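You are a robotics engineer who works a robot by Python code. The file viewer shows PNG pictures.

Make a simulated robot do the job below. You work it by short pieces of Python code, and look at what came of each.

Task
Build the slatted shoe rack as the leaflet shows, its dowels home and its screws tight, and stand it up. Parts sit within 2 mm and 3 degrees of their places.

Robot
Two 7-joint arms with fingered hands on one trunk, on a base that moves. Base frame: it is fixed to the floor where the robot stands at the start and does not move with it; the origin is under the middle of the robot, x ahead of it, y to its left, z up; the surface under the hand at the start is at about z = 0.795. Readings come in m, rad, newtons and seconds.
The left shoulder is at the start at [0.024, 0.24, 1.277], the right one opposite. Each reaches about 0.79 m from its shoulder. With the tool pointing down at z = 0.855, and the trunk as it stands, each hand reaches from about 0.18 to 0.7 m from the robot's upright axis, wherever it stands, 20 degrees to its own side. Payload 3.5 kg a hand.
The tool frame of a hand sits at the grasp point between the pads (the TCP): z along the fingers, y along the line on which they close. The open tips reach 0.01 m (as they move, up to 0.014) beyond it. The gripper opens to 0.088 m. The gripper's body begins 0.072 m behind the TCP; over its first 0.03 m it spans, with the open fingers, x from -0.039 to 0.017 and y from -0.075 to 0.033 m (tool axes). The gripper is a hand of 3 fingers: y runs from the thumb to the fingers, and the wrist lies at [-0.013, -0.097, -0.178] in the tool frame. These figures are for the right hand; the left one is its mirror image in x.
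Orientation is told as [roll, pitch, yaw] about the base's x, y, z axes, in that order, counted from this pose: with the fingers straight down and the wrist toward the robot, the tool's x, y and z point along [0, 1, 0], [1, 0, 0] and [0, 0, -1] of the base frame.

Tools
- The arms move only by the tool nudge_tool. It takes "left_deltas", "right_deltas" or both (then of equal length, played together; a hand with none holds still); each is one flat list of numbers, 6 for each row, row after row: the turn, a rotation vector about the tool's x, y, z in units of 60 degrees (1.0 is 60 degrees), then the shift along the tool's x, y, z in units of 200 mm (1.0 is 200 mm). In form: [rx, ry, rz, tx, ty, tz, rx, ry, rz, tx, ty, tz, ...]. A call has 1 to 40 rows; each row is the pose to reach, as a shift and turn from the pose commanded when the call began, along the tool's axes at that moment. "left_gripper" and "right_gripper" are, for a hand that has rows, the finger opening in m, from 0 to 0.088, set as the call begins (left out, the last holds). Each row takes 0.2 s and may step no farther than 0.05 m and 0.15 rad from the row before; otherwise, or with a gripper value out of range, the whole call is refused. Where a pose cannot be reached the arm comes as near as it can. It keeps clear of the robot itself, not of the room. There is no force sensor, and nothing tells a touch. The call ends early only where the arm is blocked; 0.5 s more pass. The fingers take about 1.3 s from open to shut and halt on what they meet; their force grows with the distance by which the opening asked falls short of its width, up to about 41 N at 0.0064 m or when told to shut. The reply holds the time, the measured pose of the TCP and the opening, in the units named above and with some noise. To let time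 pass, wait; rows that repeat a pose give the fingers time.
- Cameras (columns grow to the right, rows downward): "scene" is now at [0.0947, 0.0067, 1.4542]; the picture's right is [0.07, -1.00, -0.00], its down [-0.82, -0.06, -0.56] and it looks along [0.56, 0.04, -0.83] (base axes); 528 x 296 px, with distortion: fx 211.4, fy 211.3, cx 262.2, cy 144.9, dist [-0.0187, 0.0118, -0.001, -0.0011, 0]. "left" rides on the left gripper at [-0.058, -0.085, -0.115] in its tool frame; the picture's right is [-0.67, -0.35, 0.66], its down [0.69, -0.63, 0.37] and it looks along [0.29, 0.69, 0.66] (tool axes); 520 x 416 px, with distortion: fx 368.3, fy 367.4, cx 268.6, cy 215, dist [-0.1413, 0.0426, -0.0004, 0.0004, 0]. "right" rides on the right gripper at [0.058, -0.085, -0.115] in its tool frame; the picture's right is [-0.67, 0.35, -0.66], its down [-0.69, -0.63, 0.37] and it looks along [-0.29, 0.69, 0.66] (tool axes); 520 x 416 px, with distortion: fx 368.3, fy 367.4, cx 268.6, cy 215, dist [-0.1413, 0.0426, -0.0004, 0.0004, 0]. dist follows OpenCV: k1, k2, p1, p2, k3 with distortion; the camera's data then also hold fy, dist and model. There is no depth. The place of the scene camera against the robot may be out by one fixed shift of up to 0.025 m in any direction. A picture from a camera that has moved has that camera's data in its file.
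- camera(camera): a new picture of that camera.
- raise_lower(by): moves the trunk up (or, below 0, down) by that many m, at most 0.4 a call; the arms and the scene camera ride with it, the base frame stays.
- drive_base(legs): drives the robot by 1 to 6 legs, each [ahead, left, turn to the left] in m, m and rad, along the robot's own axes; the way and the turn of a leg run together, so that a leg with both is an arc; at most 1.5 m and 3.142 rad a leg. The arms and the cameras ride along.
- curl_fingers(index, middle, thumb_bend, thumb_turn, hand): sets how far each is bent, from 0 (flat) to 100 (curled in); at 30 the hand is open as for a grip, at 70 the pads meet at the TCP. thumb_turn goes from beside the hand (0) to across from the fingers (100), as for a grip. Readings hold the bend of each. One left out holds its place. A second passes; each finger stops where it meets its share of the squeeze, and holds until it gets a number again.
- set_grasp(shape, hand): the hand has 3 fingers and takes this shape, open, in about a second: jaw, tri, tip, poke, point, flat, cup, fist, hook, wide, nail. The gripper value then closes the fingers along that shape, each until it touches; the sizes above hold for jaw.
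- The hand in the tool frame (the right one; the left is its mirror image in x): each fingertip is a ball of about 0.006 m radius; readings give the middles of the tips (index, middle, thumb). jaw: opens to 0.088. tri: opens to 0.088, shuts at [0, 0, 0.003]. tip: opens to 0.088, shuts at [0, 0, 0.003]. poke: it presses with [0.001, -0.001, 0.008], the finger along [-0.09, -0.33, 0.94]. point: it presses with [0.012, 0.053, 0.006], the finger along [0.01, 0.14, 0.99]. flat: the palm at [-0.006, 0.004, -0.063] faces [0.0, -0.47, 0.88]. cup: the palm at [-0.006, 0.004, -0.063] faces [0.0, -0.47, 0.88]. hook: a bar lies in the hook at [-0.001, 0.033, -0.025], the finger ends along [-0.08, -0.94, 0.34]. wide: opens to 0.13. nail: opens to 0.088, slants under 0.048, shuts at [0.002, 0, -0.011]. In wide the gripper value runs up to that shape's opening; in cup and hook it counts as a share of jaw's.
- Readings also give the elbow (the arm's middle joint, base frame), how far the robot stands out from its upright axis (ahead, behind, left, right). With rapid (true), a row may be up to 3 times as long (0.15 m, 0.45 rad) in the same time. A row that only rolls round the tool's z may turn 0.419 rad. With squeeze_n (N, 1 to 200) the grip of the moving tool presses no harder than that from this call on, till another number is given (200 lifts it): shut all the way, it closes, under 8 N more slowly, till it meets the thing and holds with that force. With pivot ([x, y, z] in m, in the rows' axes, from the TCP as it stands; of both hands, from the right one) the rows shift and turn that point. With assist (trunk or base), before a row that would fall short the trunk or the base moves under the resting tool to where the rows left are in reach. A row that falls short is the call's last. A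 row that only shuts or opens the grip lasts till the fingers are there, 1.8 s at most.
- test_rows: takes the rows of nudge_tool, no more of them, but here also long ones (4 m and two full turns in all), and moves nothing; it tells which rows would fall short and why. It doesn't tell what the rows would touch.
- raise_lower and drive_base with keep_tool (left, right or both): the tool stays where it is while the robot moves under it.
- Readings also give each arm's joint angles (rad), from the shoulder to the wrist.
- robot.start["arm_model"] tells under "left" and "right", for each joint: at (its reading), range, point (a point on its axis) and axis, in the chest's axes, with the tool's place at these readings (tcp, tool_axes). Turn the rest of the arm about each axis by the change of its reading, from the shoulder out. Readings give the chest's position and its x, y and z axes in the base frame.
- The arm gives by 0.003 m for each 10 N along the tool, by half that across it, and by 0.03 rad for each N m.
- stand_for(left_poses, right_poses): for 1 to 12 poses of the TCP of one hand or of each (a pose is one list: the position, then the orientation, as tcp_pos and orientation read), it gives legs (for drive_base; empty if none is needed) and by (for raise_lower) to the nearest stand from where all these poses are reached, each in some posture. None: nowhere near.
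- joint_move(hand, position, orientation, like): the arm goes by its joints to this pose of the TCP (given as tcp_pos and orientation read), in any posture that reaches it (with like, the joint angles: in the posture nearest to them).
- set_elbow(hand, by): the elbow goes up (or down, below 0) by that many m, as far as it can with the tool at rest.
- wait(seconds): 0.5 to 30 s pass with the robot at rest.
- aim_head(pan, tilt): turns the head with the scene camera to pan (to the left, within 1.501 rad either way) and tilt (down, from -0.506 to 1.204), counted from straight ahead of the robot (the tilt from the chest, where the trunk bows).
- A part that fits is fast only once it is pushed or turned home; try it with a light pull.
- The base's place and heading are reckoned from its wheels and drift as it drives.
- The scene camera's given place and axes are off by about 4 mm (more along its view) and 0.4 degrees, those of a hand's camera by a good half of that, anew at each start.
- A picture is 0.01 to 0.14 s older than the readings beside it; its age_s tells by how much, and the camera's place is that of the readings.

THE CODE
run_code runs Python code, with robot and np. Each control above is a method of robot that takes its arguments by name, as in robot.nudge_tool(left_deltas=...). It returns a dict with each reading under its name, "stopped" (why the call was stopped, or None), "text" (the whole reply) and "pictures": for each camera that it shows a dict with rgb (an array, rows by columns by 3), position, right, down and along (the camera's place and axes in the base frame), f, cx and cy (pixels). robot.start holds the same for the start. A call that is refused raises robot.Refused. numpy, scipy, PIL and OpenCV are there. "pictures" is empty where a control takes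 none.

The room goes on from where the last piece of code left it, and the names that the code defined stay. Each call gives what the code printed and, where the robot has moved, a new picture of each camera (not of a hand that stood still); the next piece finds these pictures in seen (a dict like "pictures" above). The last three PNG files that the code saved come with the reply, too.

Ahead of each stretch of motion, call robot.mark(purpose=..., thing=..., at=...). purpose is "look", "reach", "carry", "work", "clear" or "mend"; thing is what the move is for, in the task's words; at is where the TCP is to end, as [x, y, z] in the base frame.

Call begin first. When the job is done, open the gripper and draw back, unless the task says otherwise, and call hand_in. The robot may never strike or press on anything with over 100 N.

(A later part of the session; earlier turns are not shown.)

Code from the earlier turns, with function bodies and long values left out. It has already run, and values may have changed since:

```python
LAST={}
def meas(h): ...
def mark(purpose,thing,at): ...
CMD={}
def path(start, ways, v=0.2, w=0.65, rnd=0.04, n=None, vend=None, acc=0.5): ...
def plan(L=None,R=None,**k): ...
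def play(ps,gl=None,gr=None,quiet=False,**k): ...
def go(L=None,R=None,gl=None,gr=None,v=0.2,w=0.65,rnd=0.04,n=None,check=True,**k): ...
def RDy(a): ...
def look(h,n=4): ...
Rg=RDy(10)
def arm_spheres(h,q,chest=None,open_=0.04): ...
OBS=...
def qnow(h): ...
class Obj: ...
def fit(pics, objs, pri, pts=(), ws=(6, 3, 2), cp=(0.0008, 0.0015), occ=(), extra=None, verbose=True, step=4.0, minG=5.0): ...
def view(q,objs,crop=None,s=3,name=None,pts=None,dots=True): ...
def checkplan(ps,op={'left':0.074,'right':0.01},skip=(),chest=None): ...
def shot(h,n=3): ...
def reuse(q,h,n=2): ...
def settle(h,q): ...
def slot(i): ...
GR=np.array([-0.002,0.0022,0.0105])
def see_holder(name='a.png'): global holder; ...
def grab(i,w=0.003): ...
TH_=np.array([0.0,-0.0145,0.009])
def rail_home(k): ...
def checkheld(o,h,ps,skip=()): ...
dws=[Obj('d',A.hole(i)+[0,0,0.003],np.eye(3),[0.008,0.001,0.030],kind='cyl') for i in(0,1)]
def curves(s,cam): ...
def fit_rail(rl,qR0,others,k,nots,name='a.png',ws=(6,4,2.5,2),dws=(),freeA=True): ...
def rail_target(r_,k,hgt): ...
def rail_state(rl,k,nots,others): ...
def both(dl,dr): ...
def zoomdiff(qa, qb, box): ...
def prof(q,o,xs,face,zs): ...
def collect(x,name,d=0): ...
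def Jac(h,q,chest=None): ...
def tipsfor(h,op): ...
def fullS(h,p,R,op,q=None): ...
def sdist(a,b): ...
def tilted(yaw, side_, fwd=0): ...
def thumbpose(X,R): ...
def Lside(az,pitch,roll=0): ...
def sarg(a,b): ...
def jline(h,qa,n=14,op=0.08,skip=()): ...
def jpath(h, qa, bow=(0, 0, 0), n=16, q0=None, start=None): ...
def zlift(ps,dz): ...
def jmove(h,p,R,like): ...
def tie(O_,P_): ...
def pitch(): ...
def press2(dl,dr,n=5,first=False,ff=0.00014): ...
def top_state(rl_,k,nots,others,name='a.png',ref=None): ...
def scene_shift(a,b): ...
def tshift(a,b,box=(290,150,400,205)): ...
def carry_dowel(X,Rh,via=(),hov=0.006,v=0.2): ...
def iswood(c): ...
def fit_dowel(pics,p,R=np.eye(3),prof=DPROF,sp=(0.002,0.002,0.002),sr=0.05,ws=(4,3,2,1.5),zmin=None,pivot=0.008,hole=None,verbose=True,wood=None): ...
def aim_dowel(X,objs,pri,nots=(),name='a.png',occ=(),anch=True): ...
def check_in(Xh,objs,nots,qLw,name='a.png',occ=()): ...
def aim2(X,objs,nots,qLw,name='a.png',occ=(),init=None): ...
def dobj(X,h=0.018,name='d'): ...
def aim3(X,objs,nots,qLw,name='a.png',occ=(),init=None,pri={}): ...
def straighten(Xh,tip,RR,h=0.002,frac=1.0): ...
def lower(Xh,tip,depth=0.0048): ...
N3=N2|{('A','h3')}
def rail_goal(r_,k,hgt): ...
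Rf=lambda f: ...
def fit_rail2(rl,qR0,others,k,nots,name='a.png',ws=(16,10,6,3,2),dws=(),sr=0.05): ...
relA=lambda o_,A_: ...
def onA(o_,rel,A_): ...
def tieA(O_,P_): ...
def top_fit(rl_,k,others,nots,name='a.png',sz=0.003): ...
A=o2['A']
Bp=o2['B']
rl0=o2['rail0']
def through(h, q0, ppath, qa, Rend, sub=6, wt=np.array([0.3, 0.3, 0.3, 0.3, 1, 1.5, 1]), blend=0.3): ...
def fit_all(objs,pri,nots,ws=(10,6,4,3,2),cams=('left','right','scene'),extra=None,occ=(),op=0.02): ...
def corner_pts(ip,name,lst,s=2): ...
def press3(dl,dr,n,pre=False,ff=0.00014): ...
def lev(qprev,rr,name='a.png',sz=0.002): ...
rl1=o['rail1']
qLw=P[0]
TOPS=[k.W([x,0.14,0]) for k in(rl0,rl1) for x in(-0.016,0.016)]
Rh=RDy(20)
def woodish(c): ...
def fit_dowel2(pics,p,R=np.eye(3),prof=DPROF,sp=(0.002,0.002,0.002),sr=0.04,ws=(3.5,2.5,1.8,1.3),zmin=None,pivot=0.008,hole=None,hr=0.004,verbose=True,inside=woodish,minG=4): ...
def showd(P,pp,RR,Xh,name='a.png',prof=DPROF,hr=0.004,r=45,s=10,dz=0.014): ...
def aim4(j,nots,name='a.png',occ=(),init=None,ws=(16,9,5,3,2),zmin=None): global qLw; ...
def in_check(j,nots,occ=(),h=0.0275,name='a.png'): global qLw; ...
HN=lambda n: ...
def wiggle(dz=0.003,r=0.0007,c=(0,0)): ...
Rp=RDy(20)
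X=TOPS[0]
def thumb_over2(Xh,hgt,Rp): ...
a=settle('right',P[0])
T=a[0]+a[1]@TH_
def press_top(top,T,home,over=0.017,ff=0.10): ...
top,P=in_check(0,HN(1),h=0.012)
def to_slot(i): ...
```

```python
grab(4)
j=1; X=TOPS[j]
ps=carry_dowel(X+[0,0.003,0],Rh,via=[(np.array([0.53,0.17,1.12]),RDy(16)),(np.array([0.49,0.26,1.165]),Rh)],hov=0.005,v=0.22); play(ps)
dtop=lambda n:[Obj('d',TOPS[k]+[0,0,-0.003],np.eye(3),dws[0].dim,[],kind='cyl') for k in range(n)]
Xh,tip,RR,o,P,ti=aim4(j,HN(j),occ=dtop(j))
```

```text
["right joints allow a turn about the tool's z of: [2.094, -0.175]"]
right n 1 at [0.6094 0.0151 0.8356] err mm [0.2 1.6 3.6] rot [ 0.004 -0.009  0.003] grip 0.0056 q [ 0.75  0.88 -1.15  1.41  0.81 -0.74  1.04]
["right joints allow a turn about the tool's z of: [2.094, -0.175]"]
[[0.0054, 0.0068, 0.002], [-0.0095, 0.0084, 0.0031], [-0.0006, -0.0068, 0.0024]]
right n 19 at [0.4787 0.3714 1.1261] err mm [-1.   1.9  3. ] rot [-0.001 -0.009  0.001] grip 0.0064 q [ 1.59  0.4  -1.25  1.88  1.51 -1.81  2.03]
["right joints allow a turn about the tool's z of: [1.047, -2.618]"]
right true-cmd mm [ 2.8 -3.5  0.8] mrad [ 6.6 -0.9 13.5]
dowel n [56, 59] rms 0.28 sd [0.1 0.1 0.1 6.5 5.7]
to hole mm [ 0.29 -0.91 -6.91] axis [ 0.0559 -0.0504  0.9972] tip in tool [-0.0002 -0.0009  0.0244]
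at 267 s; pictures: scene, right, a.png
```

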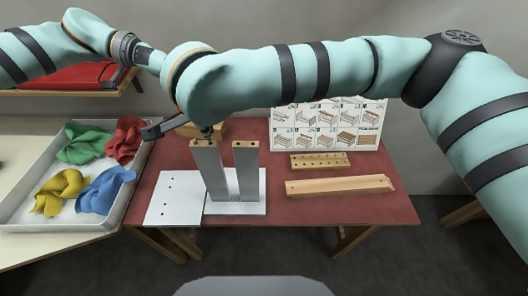

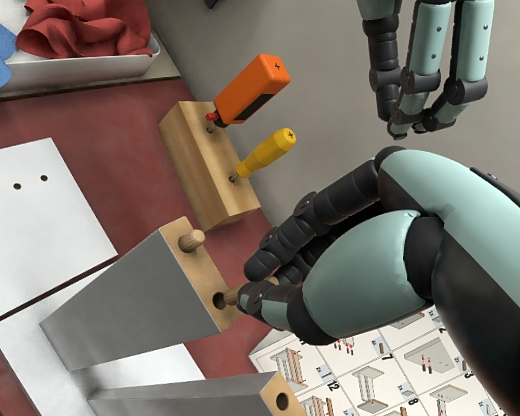

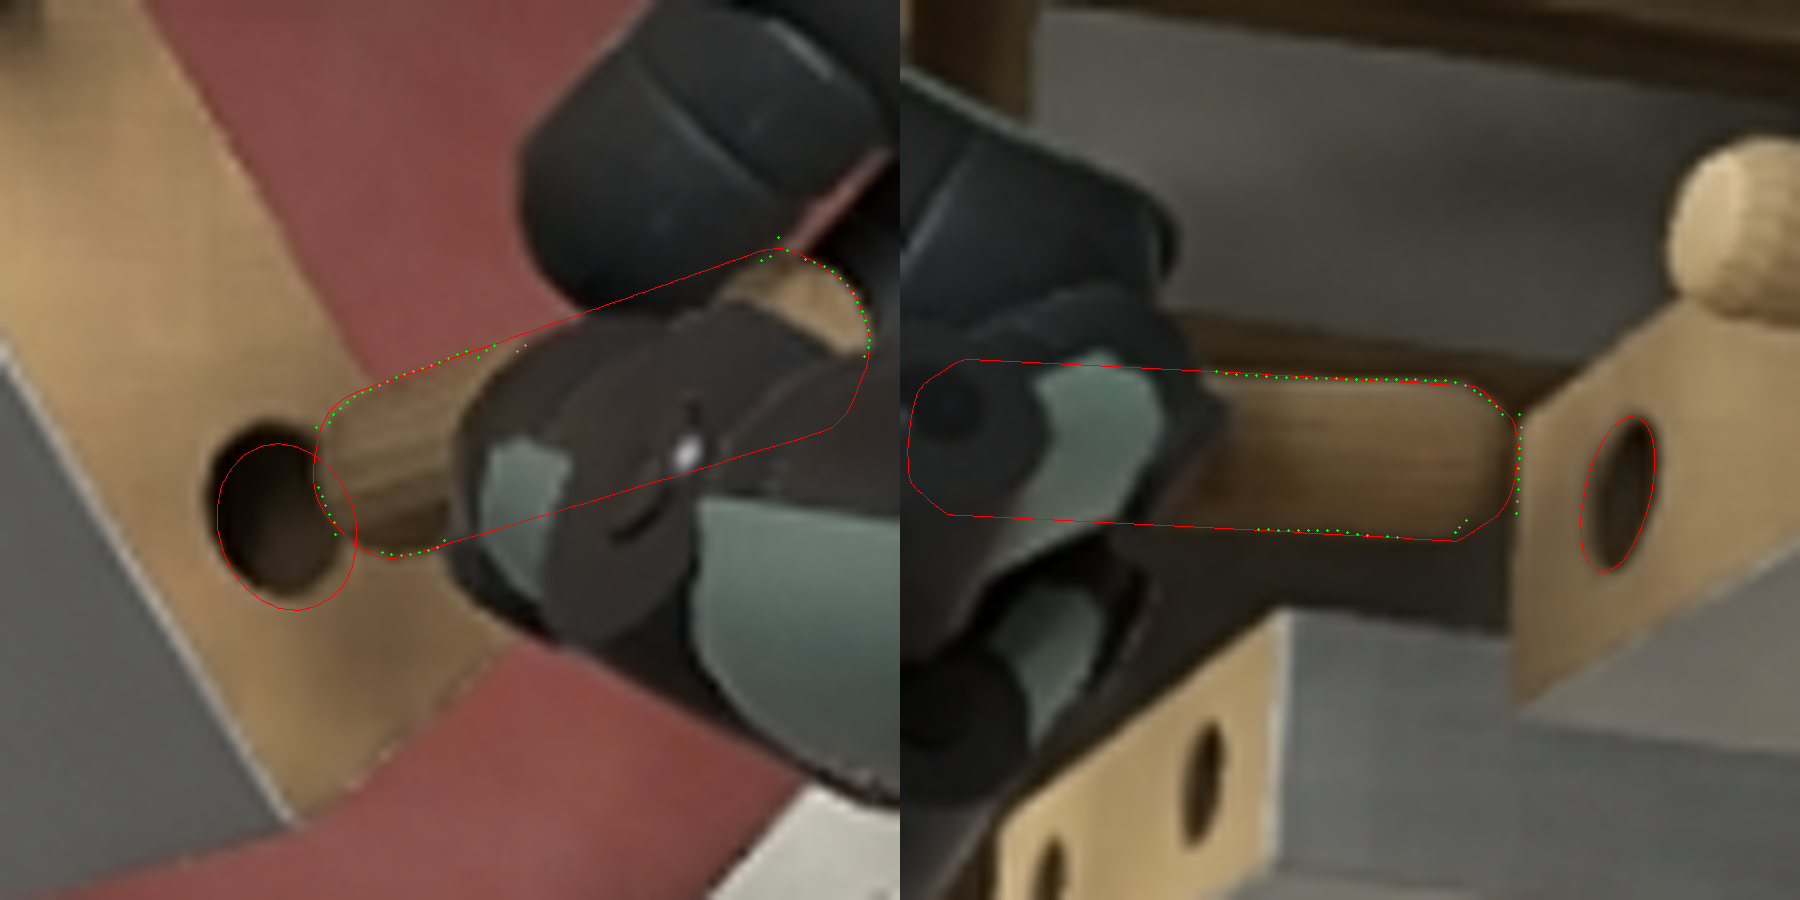

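```python
qs=[shot('right',4),reuse(qLw,'left',4),look('scene',4)]
qs[2]['cam']='scene'; qs[2]['S']=np.concatenate([arm_spheres(h,qnow(h),open_=0.02) for h in('left','right')])
for q,c in zip(qs,((0.003,0.003),(0.003,0.003),(0.004,0.005))): q['not']=set(N3)|HN(1); q['cp']=c
o,P=fit(qs,[A,Bp,rl0,rl1],{'rail1':[.001,.001,.0004,.004,.004,.004,0,0,0],'rail0':[.001,.001,.0002,.004,.004,.004,0,0,0]},ws=(10,6,4,2.5,2),minG=3,occ=dtop(1))
print([((o['rail%d'%k].hole(j_)-A.hole(2*k+j_))*1e3).round(2) for k in(0,1) for j_ in(0,1)])
print(np.array([k.W([x,0.14,0]) for k in(o['rail0'],o['rail1']) for x in(-0.016,0.016)])-np.array(TOPS))
view(P[0],o,crop=(0,200,330,416),s=5,name='b.png')
```

```text
n 874 rms px 0.28
  rail0 p [0.4811 0.3825 0.9524] z-axis [-1.      0.0022  0.0005] x-axis [-0.0022 -1.      0.0046] dim [ 57.8 279.9  17.9] | d [-0.6  1.1 -0.2 -9.3 -2.3 -5.2] sd [0.3 0.2 0.2 1.3 1.5 2.2 0.  0.  0. ]
  rail1 p [0.481  0.2906 0.9522] z-axis [-1.     -0.      0.0013] x-axis [ 0.     -1.      0.0052] dim [ 57.8 280.   18. ] | d [-1.3  0.3 -0.2 -0.6  1.  -1.8] sd [0.4 0.2 0.2 1.3 1.6 2.6 0.  0.  0. ]
  cam right [ 0.4  0.   2.4 -0.9 -5.  -2.9]
  cam left [ 0.3 -0.3 -3.9  0.5 -4.  -1. ]
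  cam scene [-5.7 -2.3  5.8 -1.6  6.7 -9.1]
[array([ 0.59, -0.31,  0.1 ]), array([ 0.51, -0.31,  0.25]), array([ 0.36, -0.3 , -0.22]), array([ 0.35, -0.3 , -0.06])]
[[-0.0008  0.0024 -0.0004]
 [-0.001   0.0024 -0.0001]
 [-0.0011  0.0004 -0.0002]
 [-0.0011  0.0004 -0.0002]]
at 267 s; pictures: b.png
```

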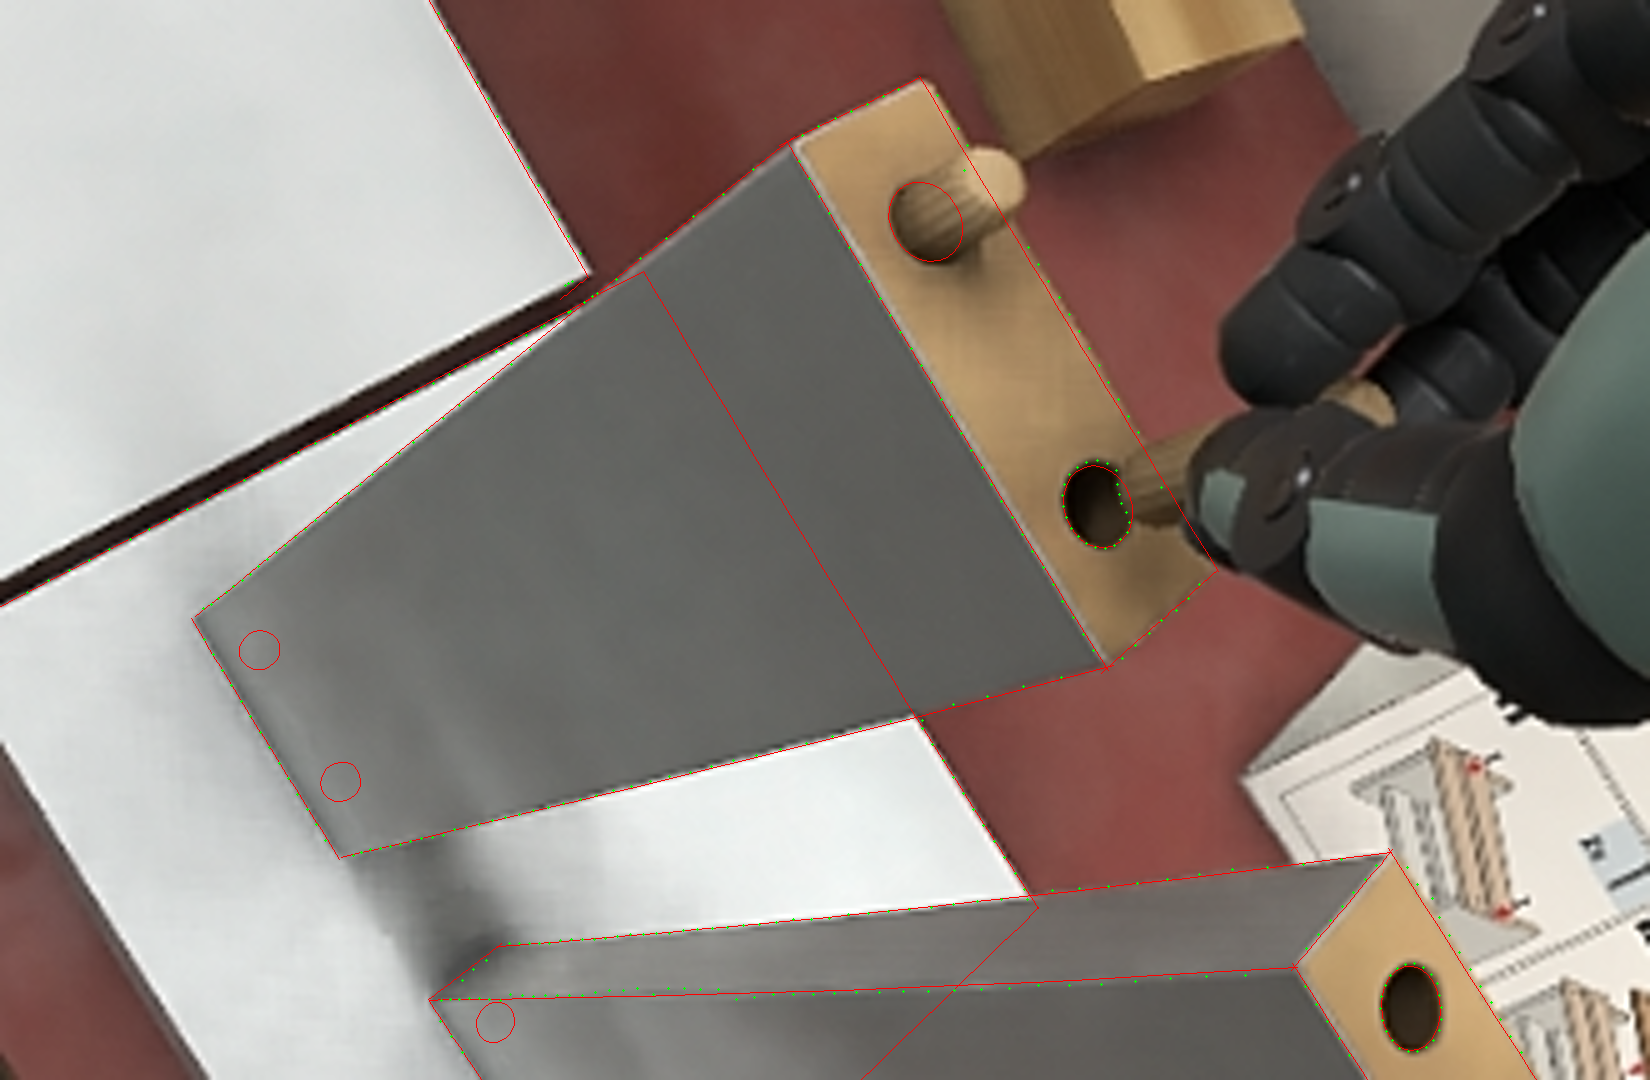

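```python
rl0,rl1=o['rail0'],o['rail1']; OBS['rail0']=rl0.box(); OBS['rail1']=rl1.box(); qLw=P[1]; rel0=relA(rl0,A); rel1=relA(rl1,A)
TOPS=[k.W([x,0.14,0]) for k in(rl0,rl1) for x in(-0.016,0.016)]
Xh,tip,RR,o,P,ti=aim4(j,HN(j),occ=dtop(j),init=ti,name='b.png')
straighten(Xh,tip,RR,0.002,0.7)
Xh,tip,RR,o,P,ti=aim4(j,HN(j),occ=dtop(j),init=ti)
```

```text
right true-cmd mm [-2.8  2.2  2.3] mrad [-0.6 -7.   6.7]
dowel n [53, 58] rms 0.26 sd [0.1 0.1 0.1 6.5 6.2]
to hole mm [ 0.49 -0.17 -7.6 ] axis [ 0.0599 -0.0471  0.9971] tip in tool [-0.0011  0.0003  0.026 ]
["right joints allow a turn about the tool's z of: [0.873, -2.618]"]
right true-cmd mm [-1.1  0.2 -1.3] mrad [-1.9 -9.3  6. ]
dowel n [30, 38] rms 0.26 sd [ 0.1  0.1  0.1  9.8 10. ]
to hole mm [1.39 1.04 0.04] axis [0.0322 0.0283 0.9991] tip in tool [-0.002  -0.0005  0.0268]
at 269 s; pictures: scene, right, b.png, a.png
```

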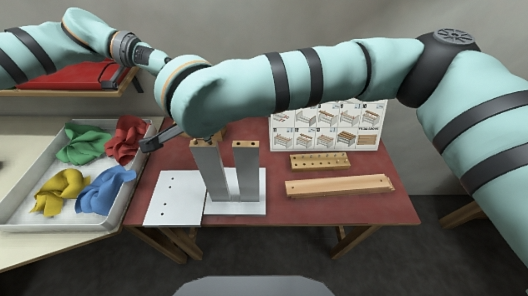

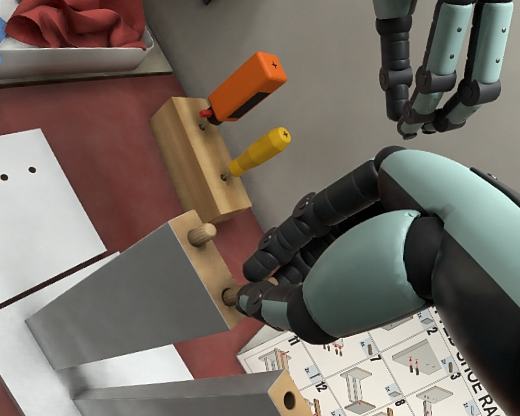

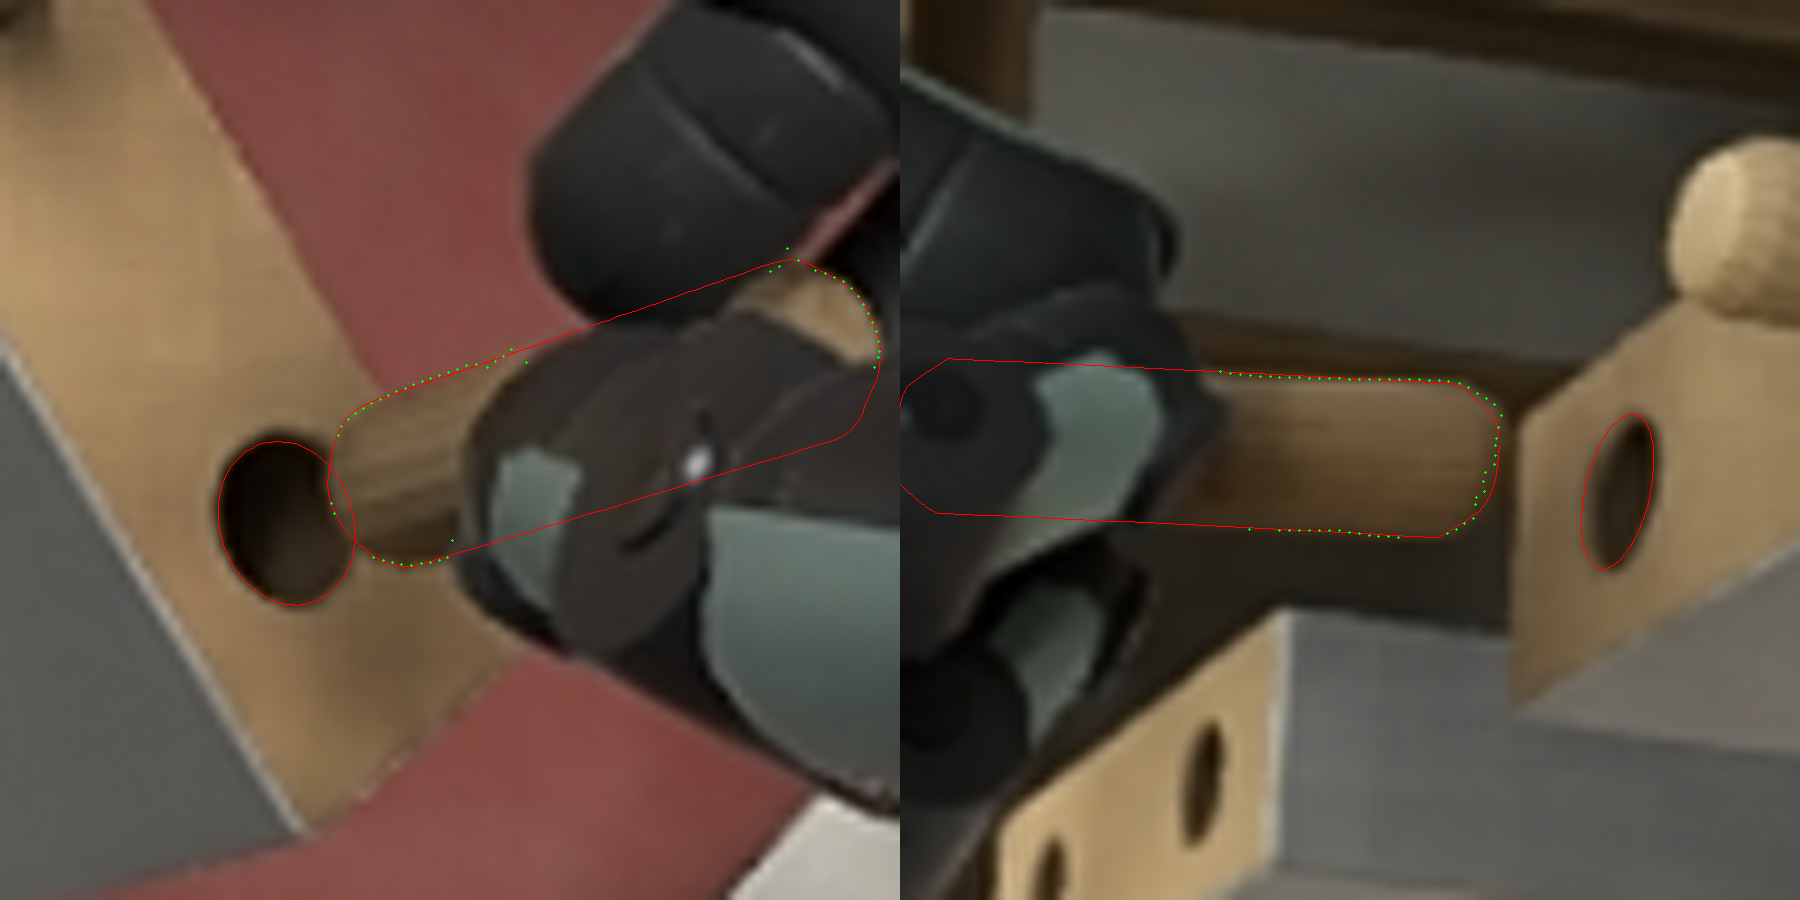

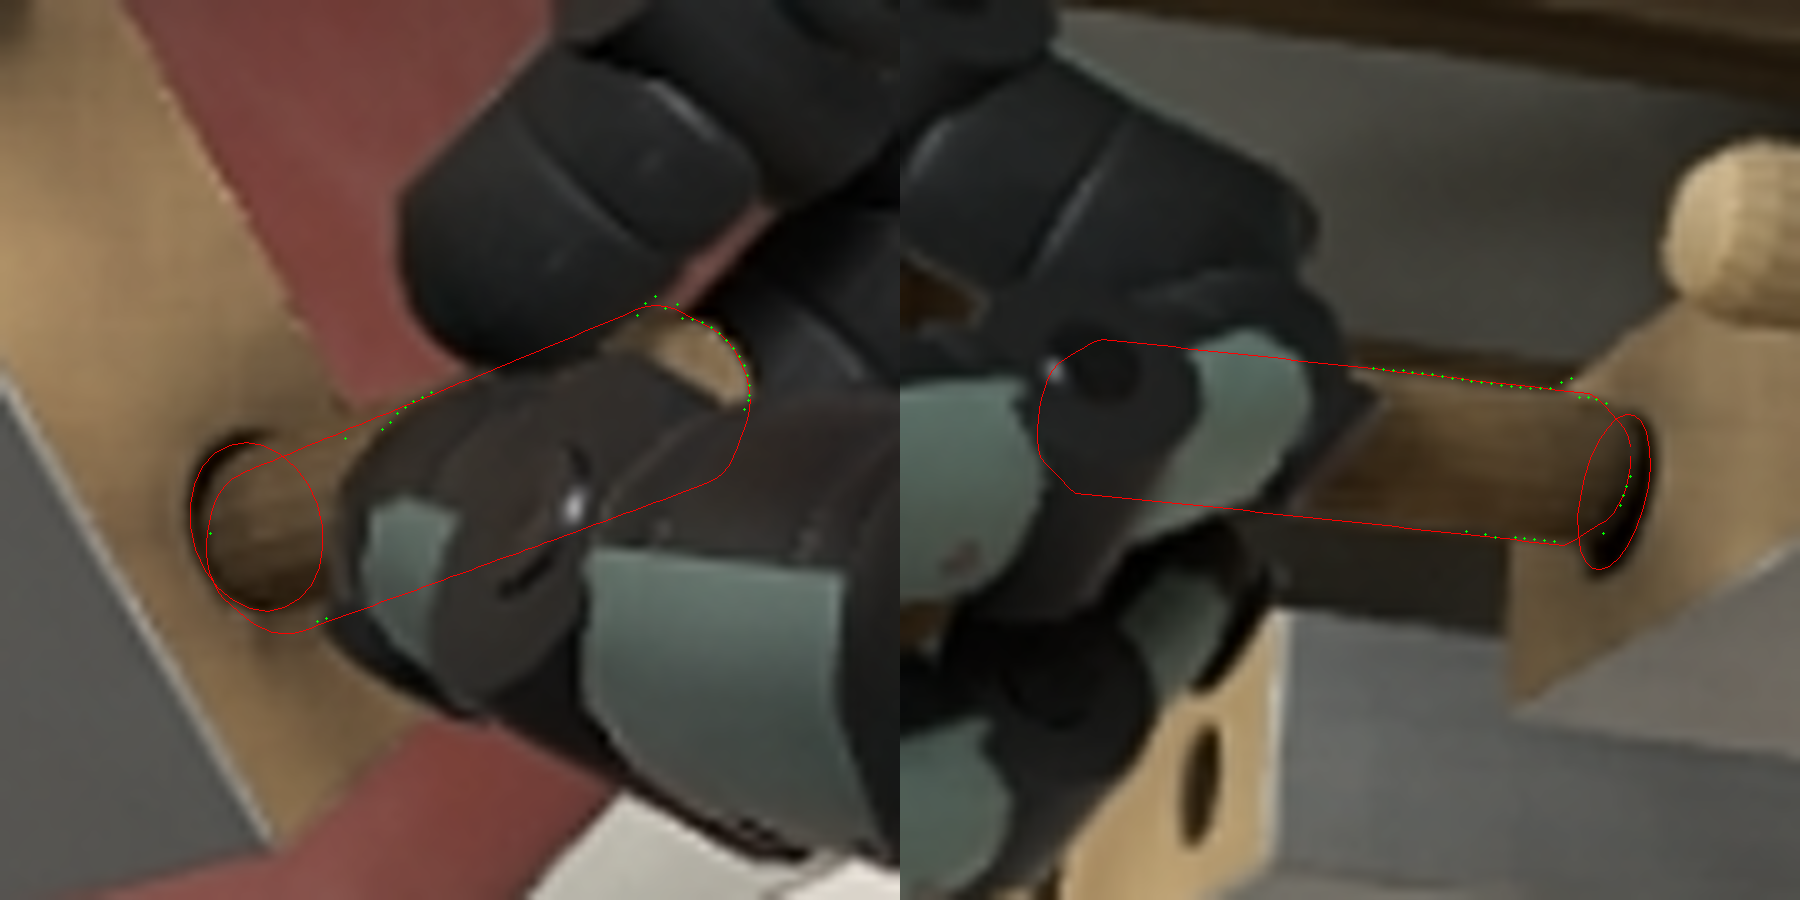

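```python
p0,R0=CMD['right']; d=np.array([0.0012,0.0005,0]); mark('work','dowel',p0+d-[0,0,0.005])
play({'right':[(p0+d*0.6+[0,0,0.0008],R0),(p0+d+[0,0,0.0006],R0)]+[(p0+d-[0,0,z],R0) for z in(0.0005,0.002,0.0035,0.005)]},quiet=True)
top,P=in_check(j,HN(j+1),occ=dtop(j))
```

```text
["right joints allow a turn about the tool's z of: [0.873, -2.618]"]
dowel n [37, 21] rms 0.30 sd [ 0.4  0.1  0.5 10.3 25.3]
top mm [ 0.3  0.5 27.7] foot [-0.  -0.1  0. ] [0.0093 0.022  0.9997]
at 271 s; pictures: scene, right, a.png
```

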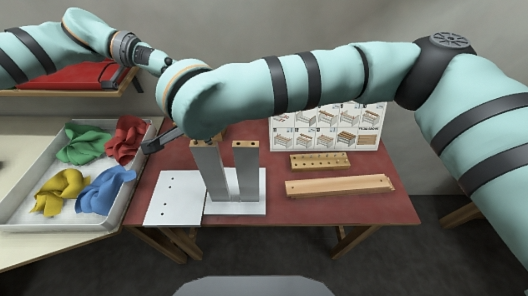

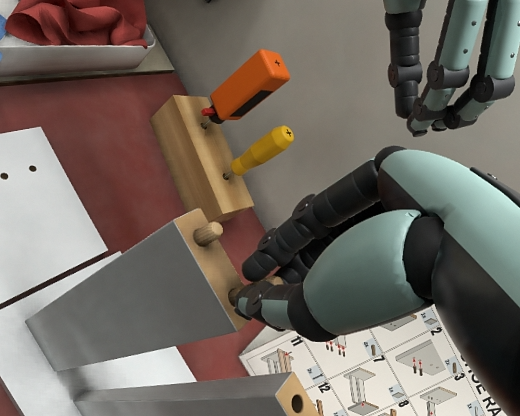

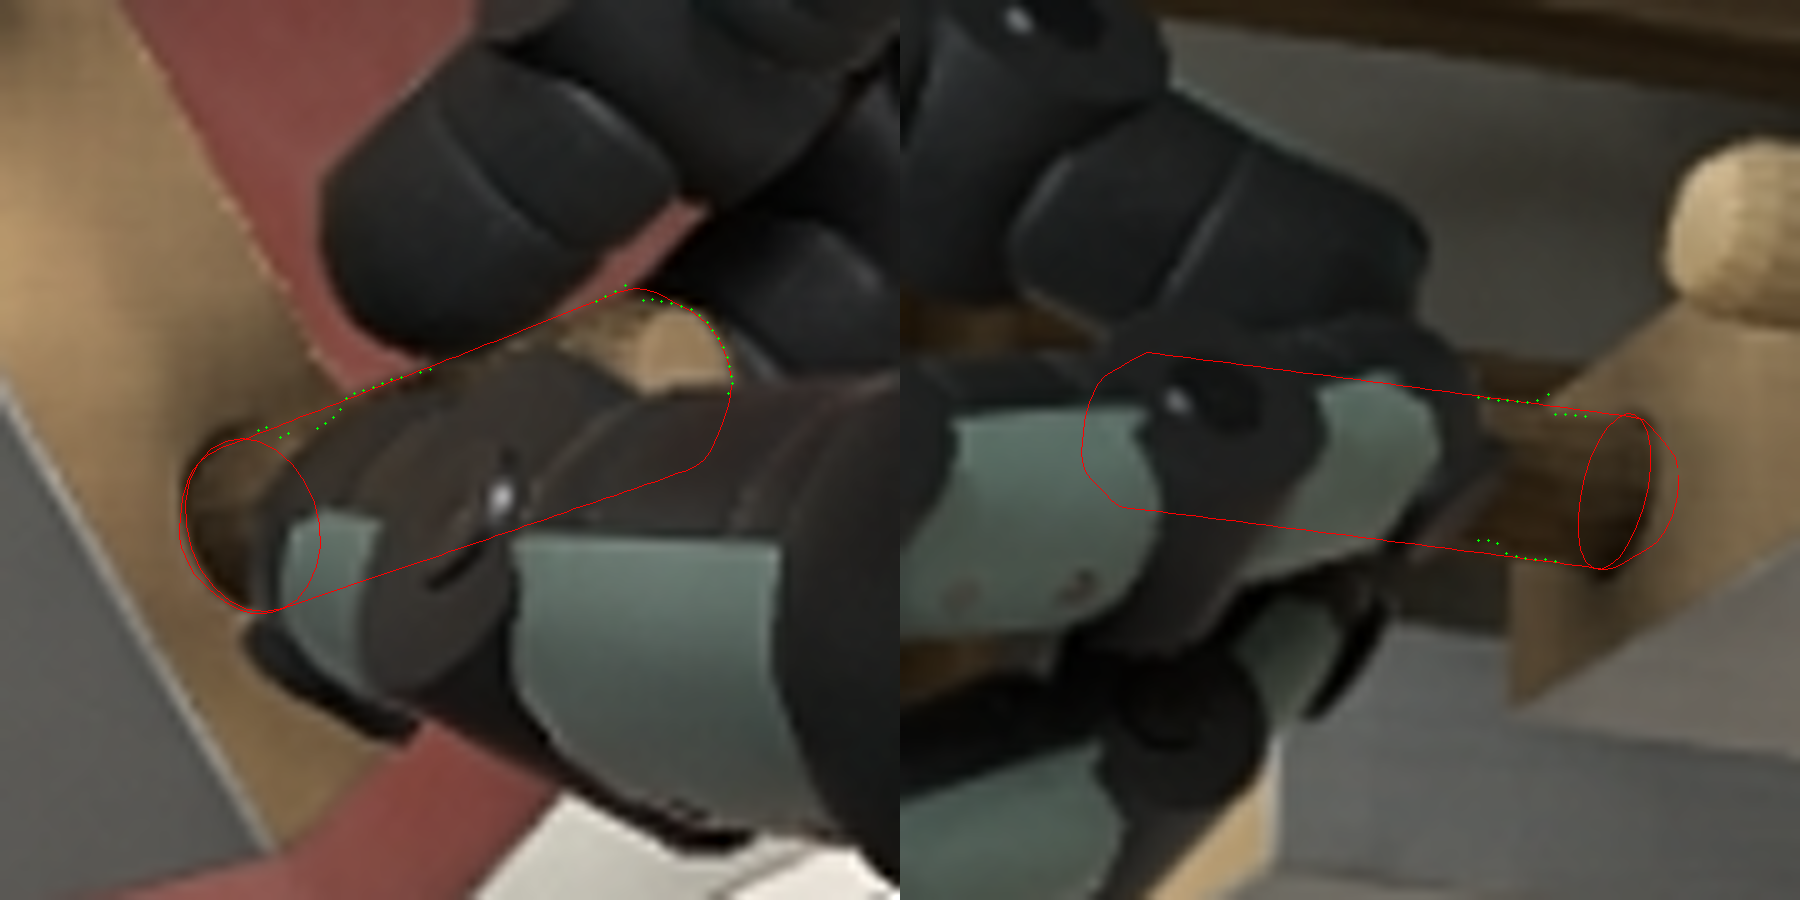

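```python
def seat(j,over=0.018):
    X=TOPS[j]; mark('work','dowel',X+[0,0,0.012]-Rp@TH_)
    thumb_over2(X,0.0275,Rp)
    top,P=in_check(j,HN(j+1),occ=dtop(j),h=0.027,name='b.png'); a=settle('right',P[0]); T=a[0]+a[1]@TH_; print('thumb-top',((T-top)*1e3).round(1))
    assert np.linalg.norm((top-X)[:2])<0.002 and 0.025<top[2]-X[2]<0.029
    press_top(top,T,X[2]+0.012,over)
    return in_check(j,HN(j+1),h=0.012,occ=dtop(j))
top,P=seat(1,0.0185)
```

```text
["right joints allow a turn about the tool's z of: [1.047, -2.618]"]
dowel n [67, 94] rms 0.26 sd [0.  0.  0.1 5.7 5.4]
top mm [ 0.   0.1 25.3] foot [0.1 0.1 0. ] [-0.0034 -0.0034  1.    ]
right true-cmd mm [ 0.1  1.5 -1.1] mrad [ -0.4 -10.4   6. ]
thumb-top [0.1 1.3 4.9]
["right joints allow a turn about the tool's z of: [1.047, -2.618]"]
gives mm [-3.2 -1.1 17.7] [-0.0007, -0.0131, 0.0021]
["right joints allow a turn about the tool's z of: [1.047, -2.618]"]
dowel n [47, 51] rms 0.28 sd [ 0.1  0.1  0.1 18.8 18.9]
top mm [ 0.1  0.  12.1] foot [0.1 0.5 0. ] [-0.0019 -0.0406  0.9992]
at 277 s; pictures: scene, right, b.png, a.png
```

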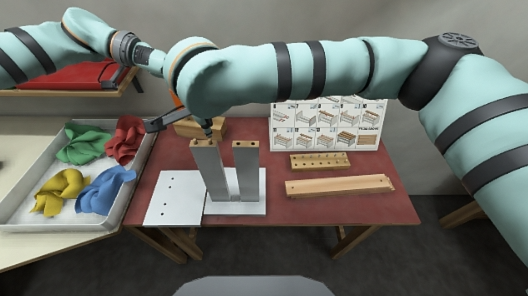

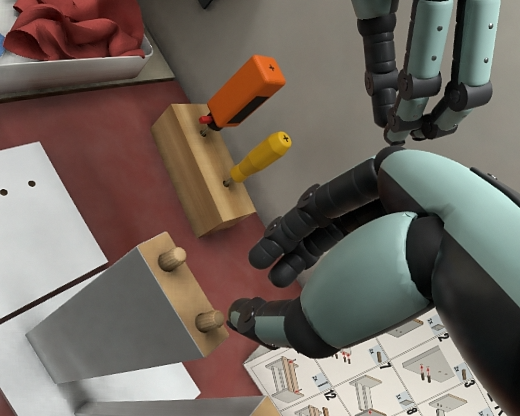

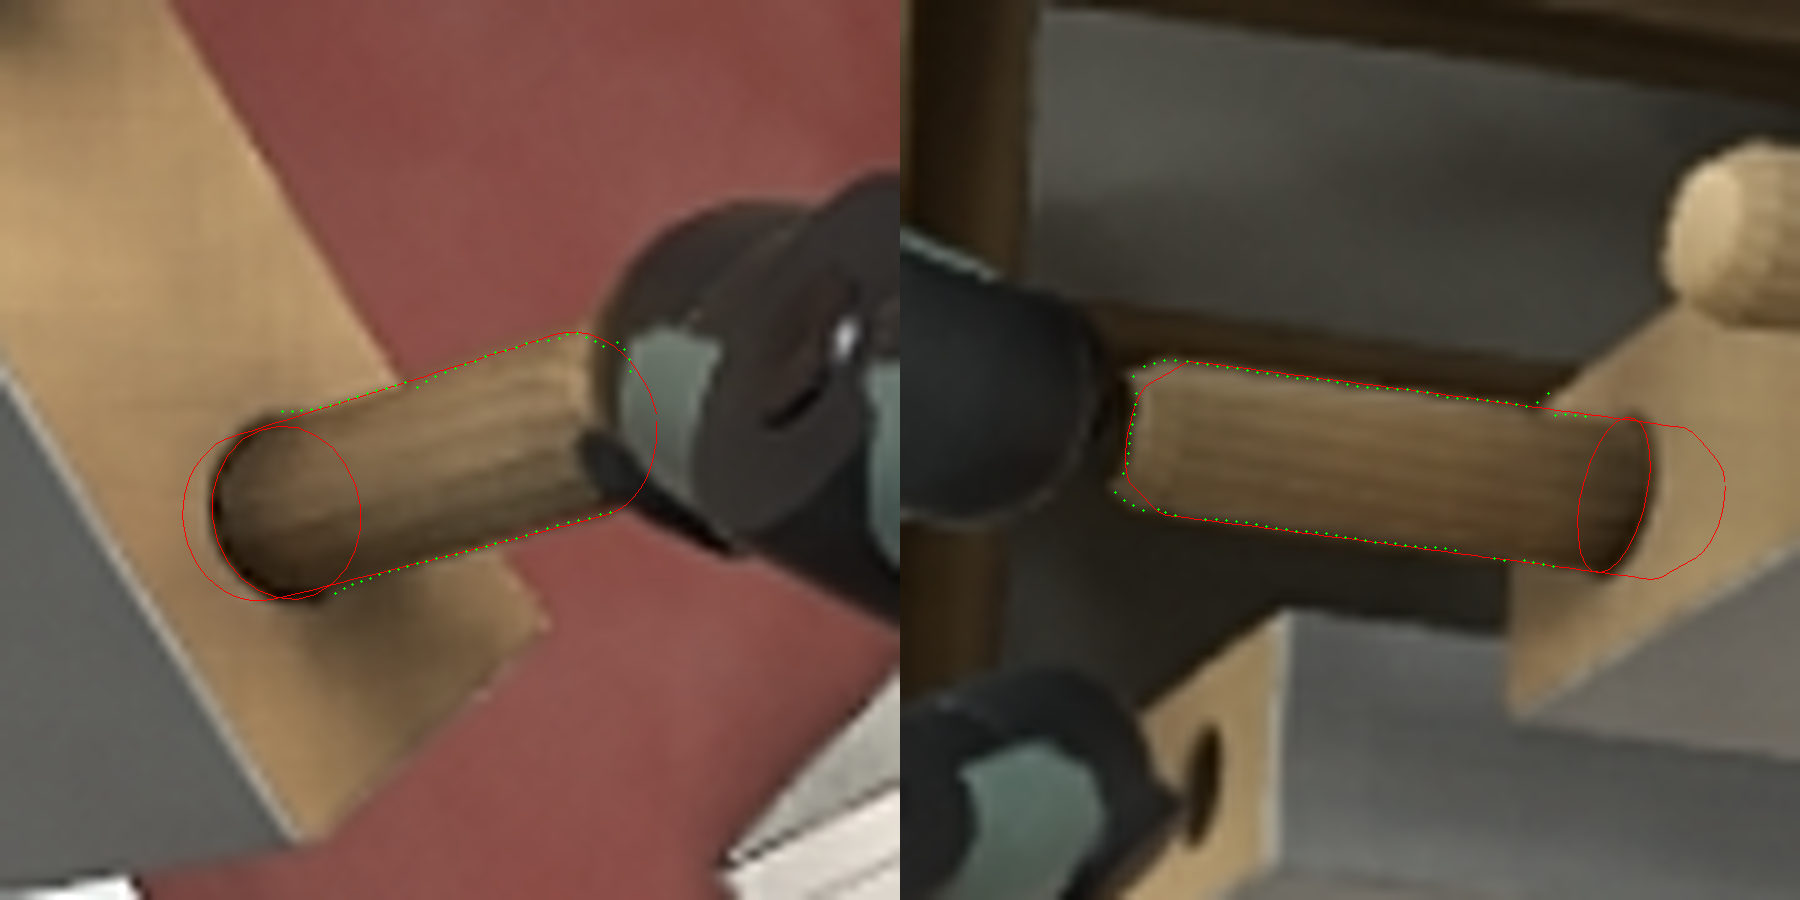

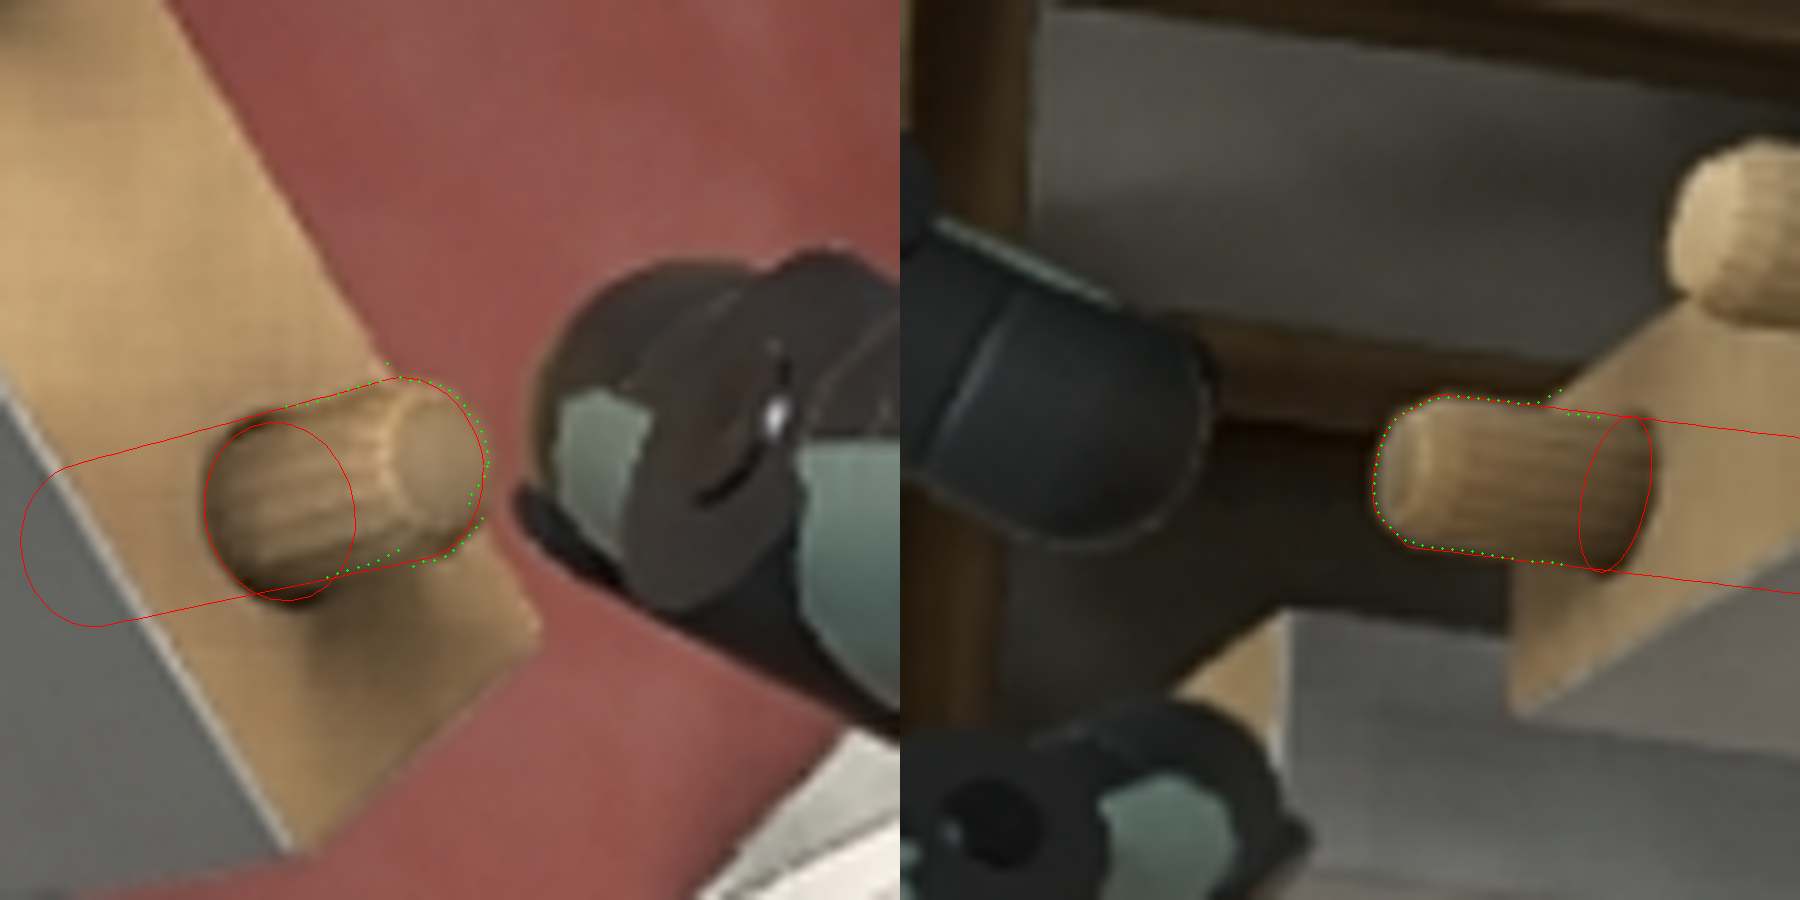

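```python
def to_slot(i):
    p0=CMD['right'][0]; tg=slot(i)-Rg@GR+[0,-0.0015,0.022]; mark('reach','dowel',tg-[0,0,0.022])
    ps=plan(R=[(p0+[0.003,-0.03,0.022],CMD['right'][1]),(np.array([0.525,0.185,1.12]),RDy(17)),(tg+[-0.01,0.02,0.06],Rg),(tg,Rg)],v=0.24,rnd=0.05)
    checkplan(ps,op={'left':0.004,'right':0.016}); play(ps); return see_holder('b.png')
q=to_slot(5)
assert np.linalg.norm((CMD['right'][0]-slot(5)+Rg@GR)[:2])<0.005
grab(5)
j=2; X=TOPS[j]
ps=carry_dowel(X+[0,0.002,0],Rh,via=[(np.array([0.53,0.15,1.12]),RDy(16)),(np.array([0.49,0.235,1.165]),Rh)],hov=0.006,v=0.22); play(ps)
Xh,tip,RR,o,P,ti=aim4(j,HN(j),occ=dtop(j))
```

```text
right ik err 0.0002 max dq [0.11 0.14 0.03 0.14 0.1  0.14 0.1 ] end [ 0.78  0.97 -1.18  1.42  0.91 -0.69  0.96] [(28, 'ra'), (43, 'ot'), (37, 'ra'), (34, 'ra'), (62, 'ra'), (96, 'ra'), (111, 'ra'), (111, 'ra'), (126, 'ra'), (116, 'ho'), (82, 'ho'), (44, 'ho'), (17, 'ho'), (8, 'ho')]
every row is in reach
right n 14 at [ 0.6121 -0.0166  0.854 ] err mm [ 1.1  1.4 -0. ] rot [ 0.003 -0.012  0.   ] grip 0.0169 q [ 0.76  0.97 -1.15  1.44  0.9  -0.71  0.96]
["right joints allow a turn about the tool's z of: [2.269, -0.175]"]
n 155 rms px 0.18
  holder p [0.6248 0.0429 0.808 ] z-axis [0. 0. 1.] x-axis [0.9981 0.0612 0.    ] dim [ 60.1 209.9  27. ] | d [ 0.   0.1  0.   0.   0.  -1.1] sd [0.1 1.  0.  0.  0.  2.  0.  0.  0. ]
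  cam right [-0.2 -0.4  1.9 -2.5 -4.  -0.4]
right true-cmd mm [ 1.4 -1.1 -0.2] mrad [ 5.1 -7.7 -0.4]
["right joints allow a turn about the tool's z of: [2.094, -0.175]"]
right n 1 at [ 0.6125 -0.0133  0.8343] err mm [1.5 3.1 2.3] rot [ 0.003 -0.012  0.   ] grip 0.0045 q [ 0.74  0.92 -1.15  1.38  0.86 -0.67  0.95]
["right joints allow a turn about the tool's z of: [2.094, -0.175]"]
[[0.0048, 0.0046, 0.0032], [-0.0092, 0.0086, 0.0037], [-0.0002, -0.0075, 0.0019]]
right n 19 at [0.4781 0.314  1.1228] err mm [-0.7  3.  -0.8] rot [ 0.    -0.009  0.003] grip 0.0025 q [ 1.55  0.59 -1.26  2.06  1.5  -1.78  2.01]
["right joints allow a turn about the tool's z of: [1.222, -2.443]"]
right true-cmd mm [0.4 1.2 0.6] mrad [-1.2 -8.  10.1]
dowel n [40, 43] rms 0.28 sd [0.1 0.1 0.1 8.1 6.6]
to hole mm [ 0.3  -1.8  -5.18] axis [0.0293 0.0164 0.9994] tip in tool [-0.0034  0.0002  0.027 ]
at 288 s; pictures: scene, right, b.png, a.png
```

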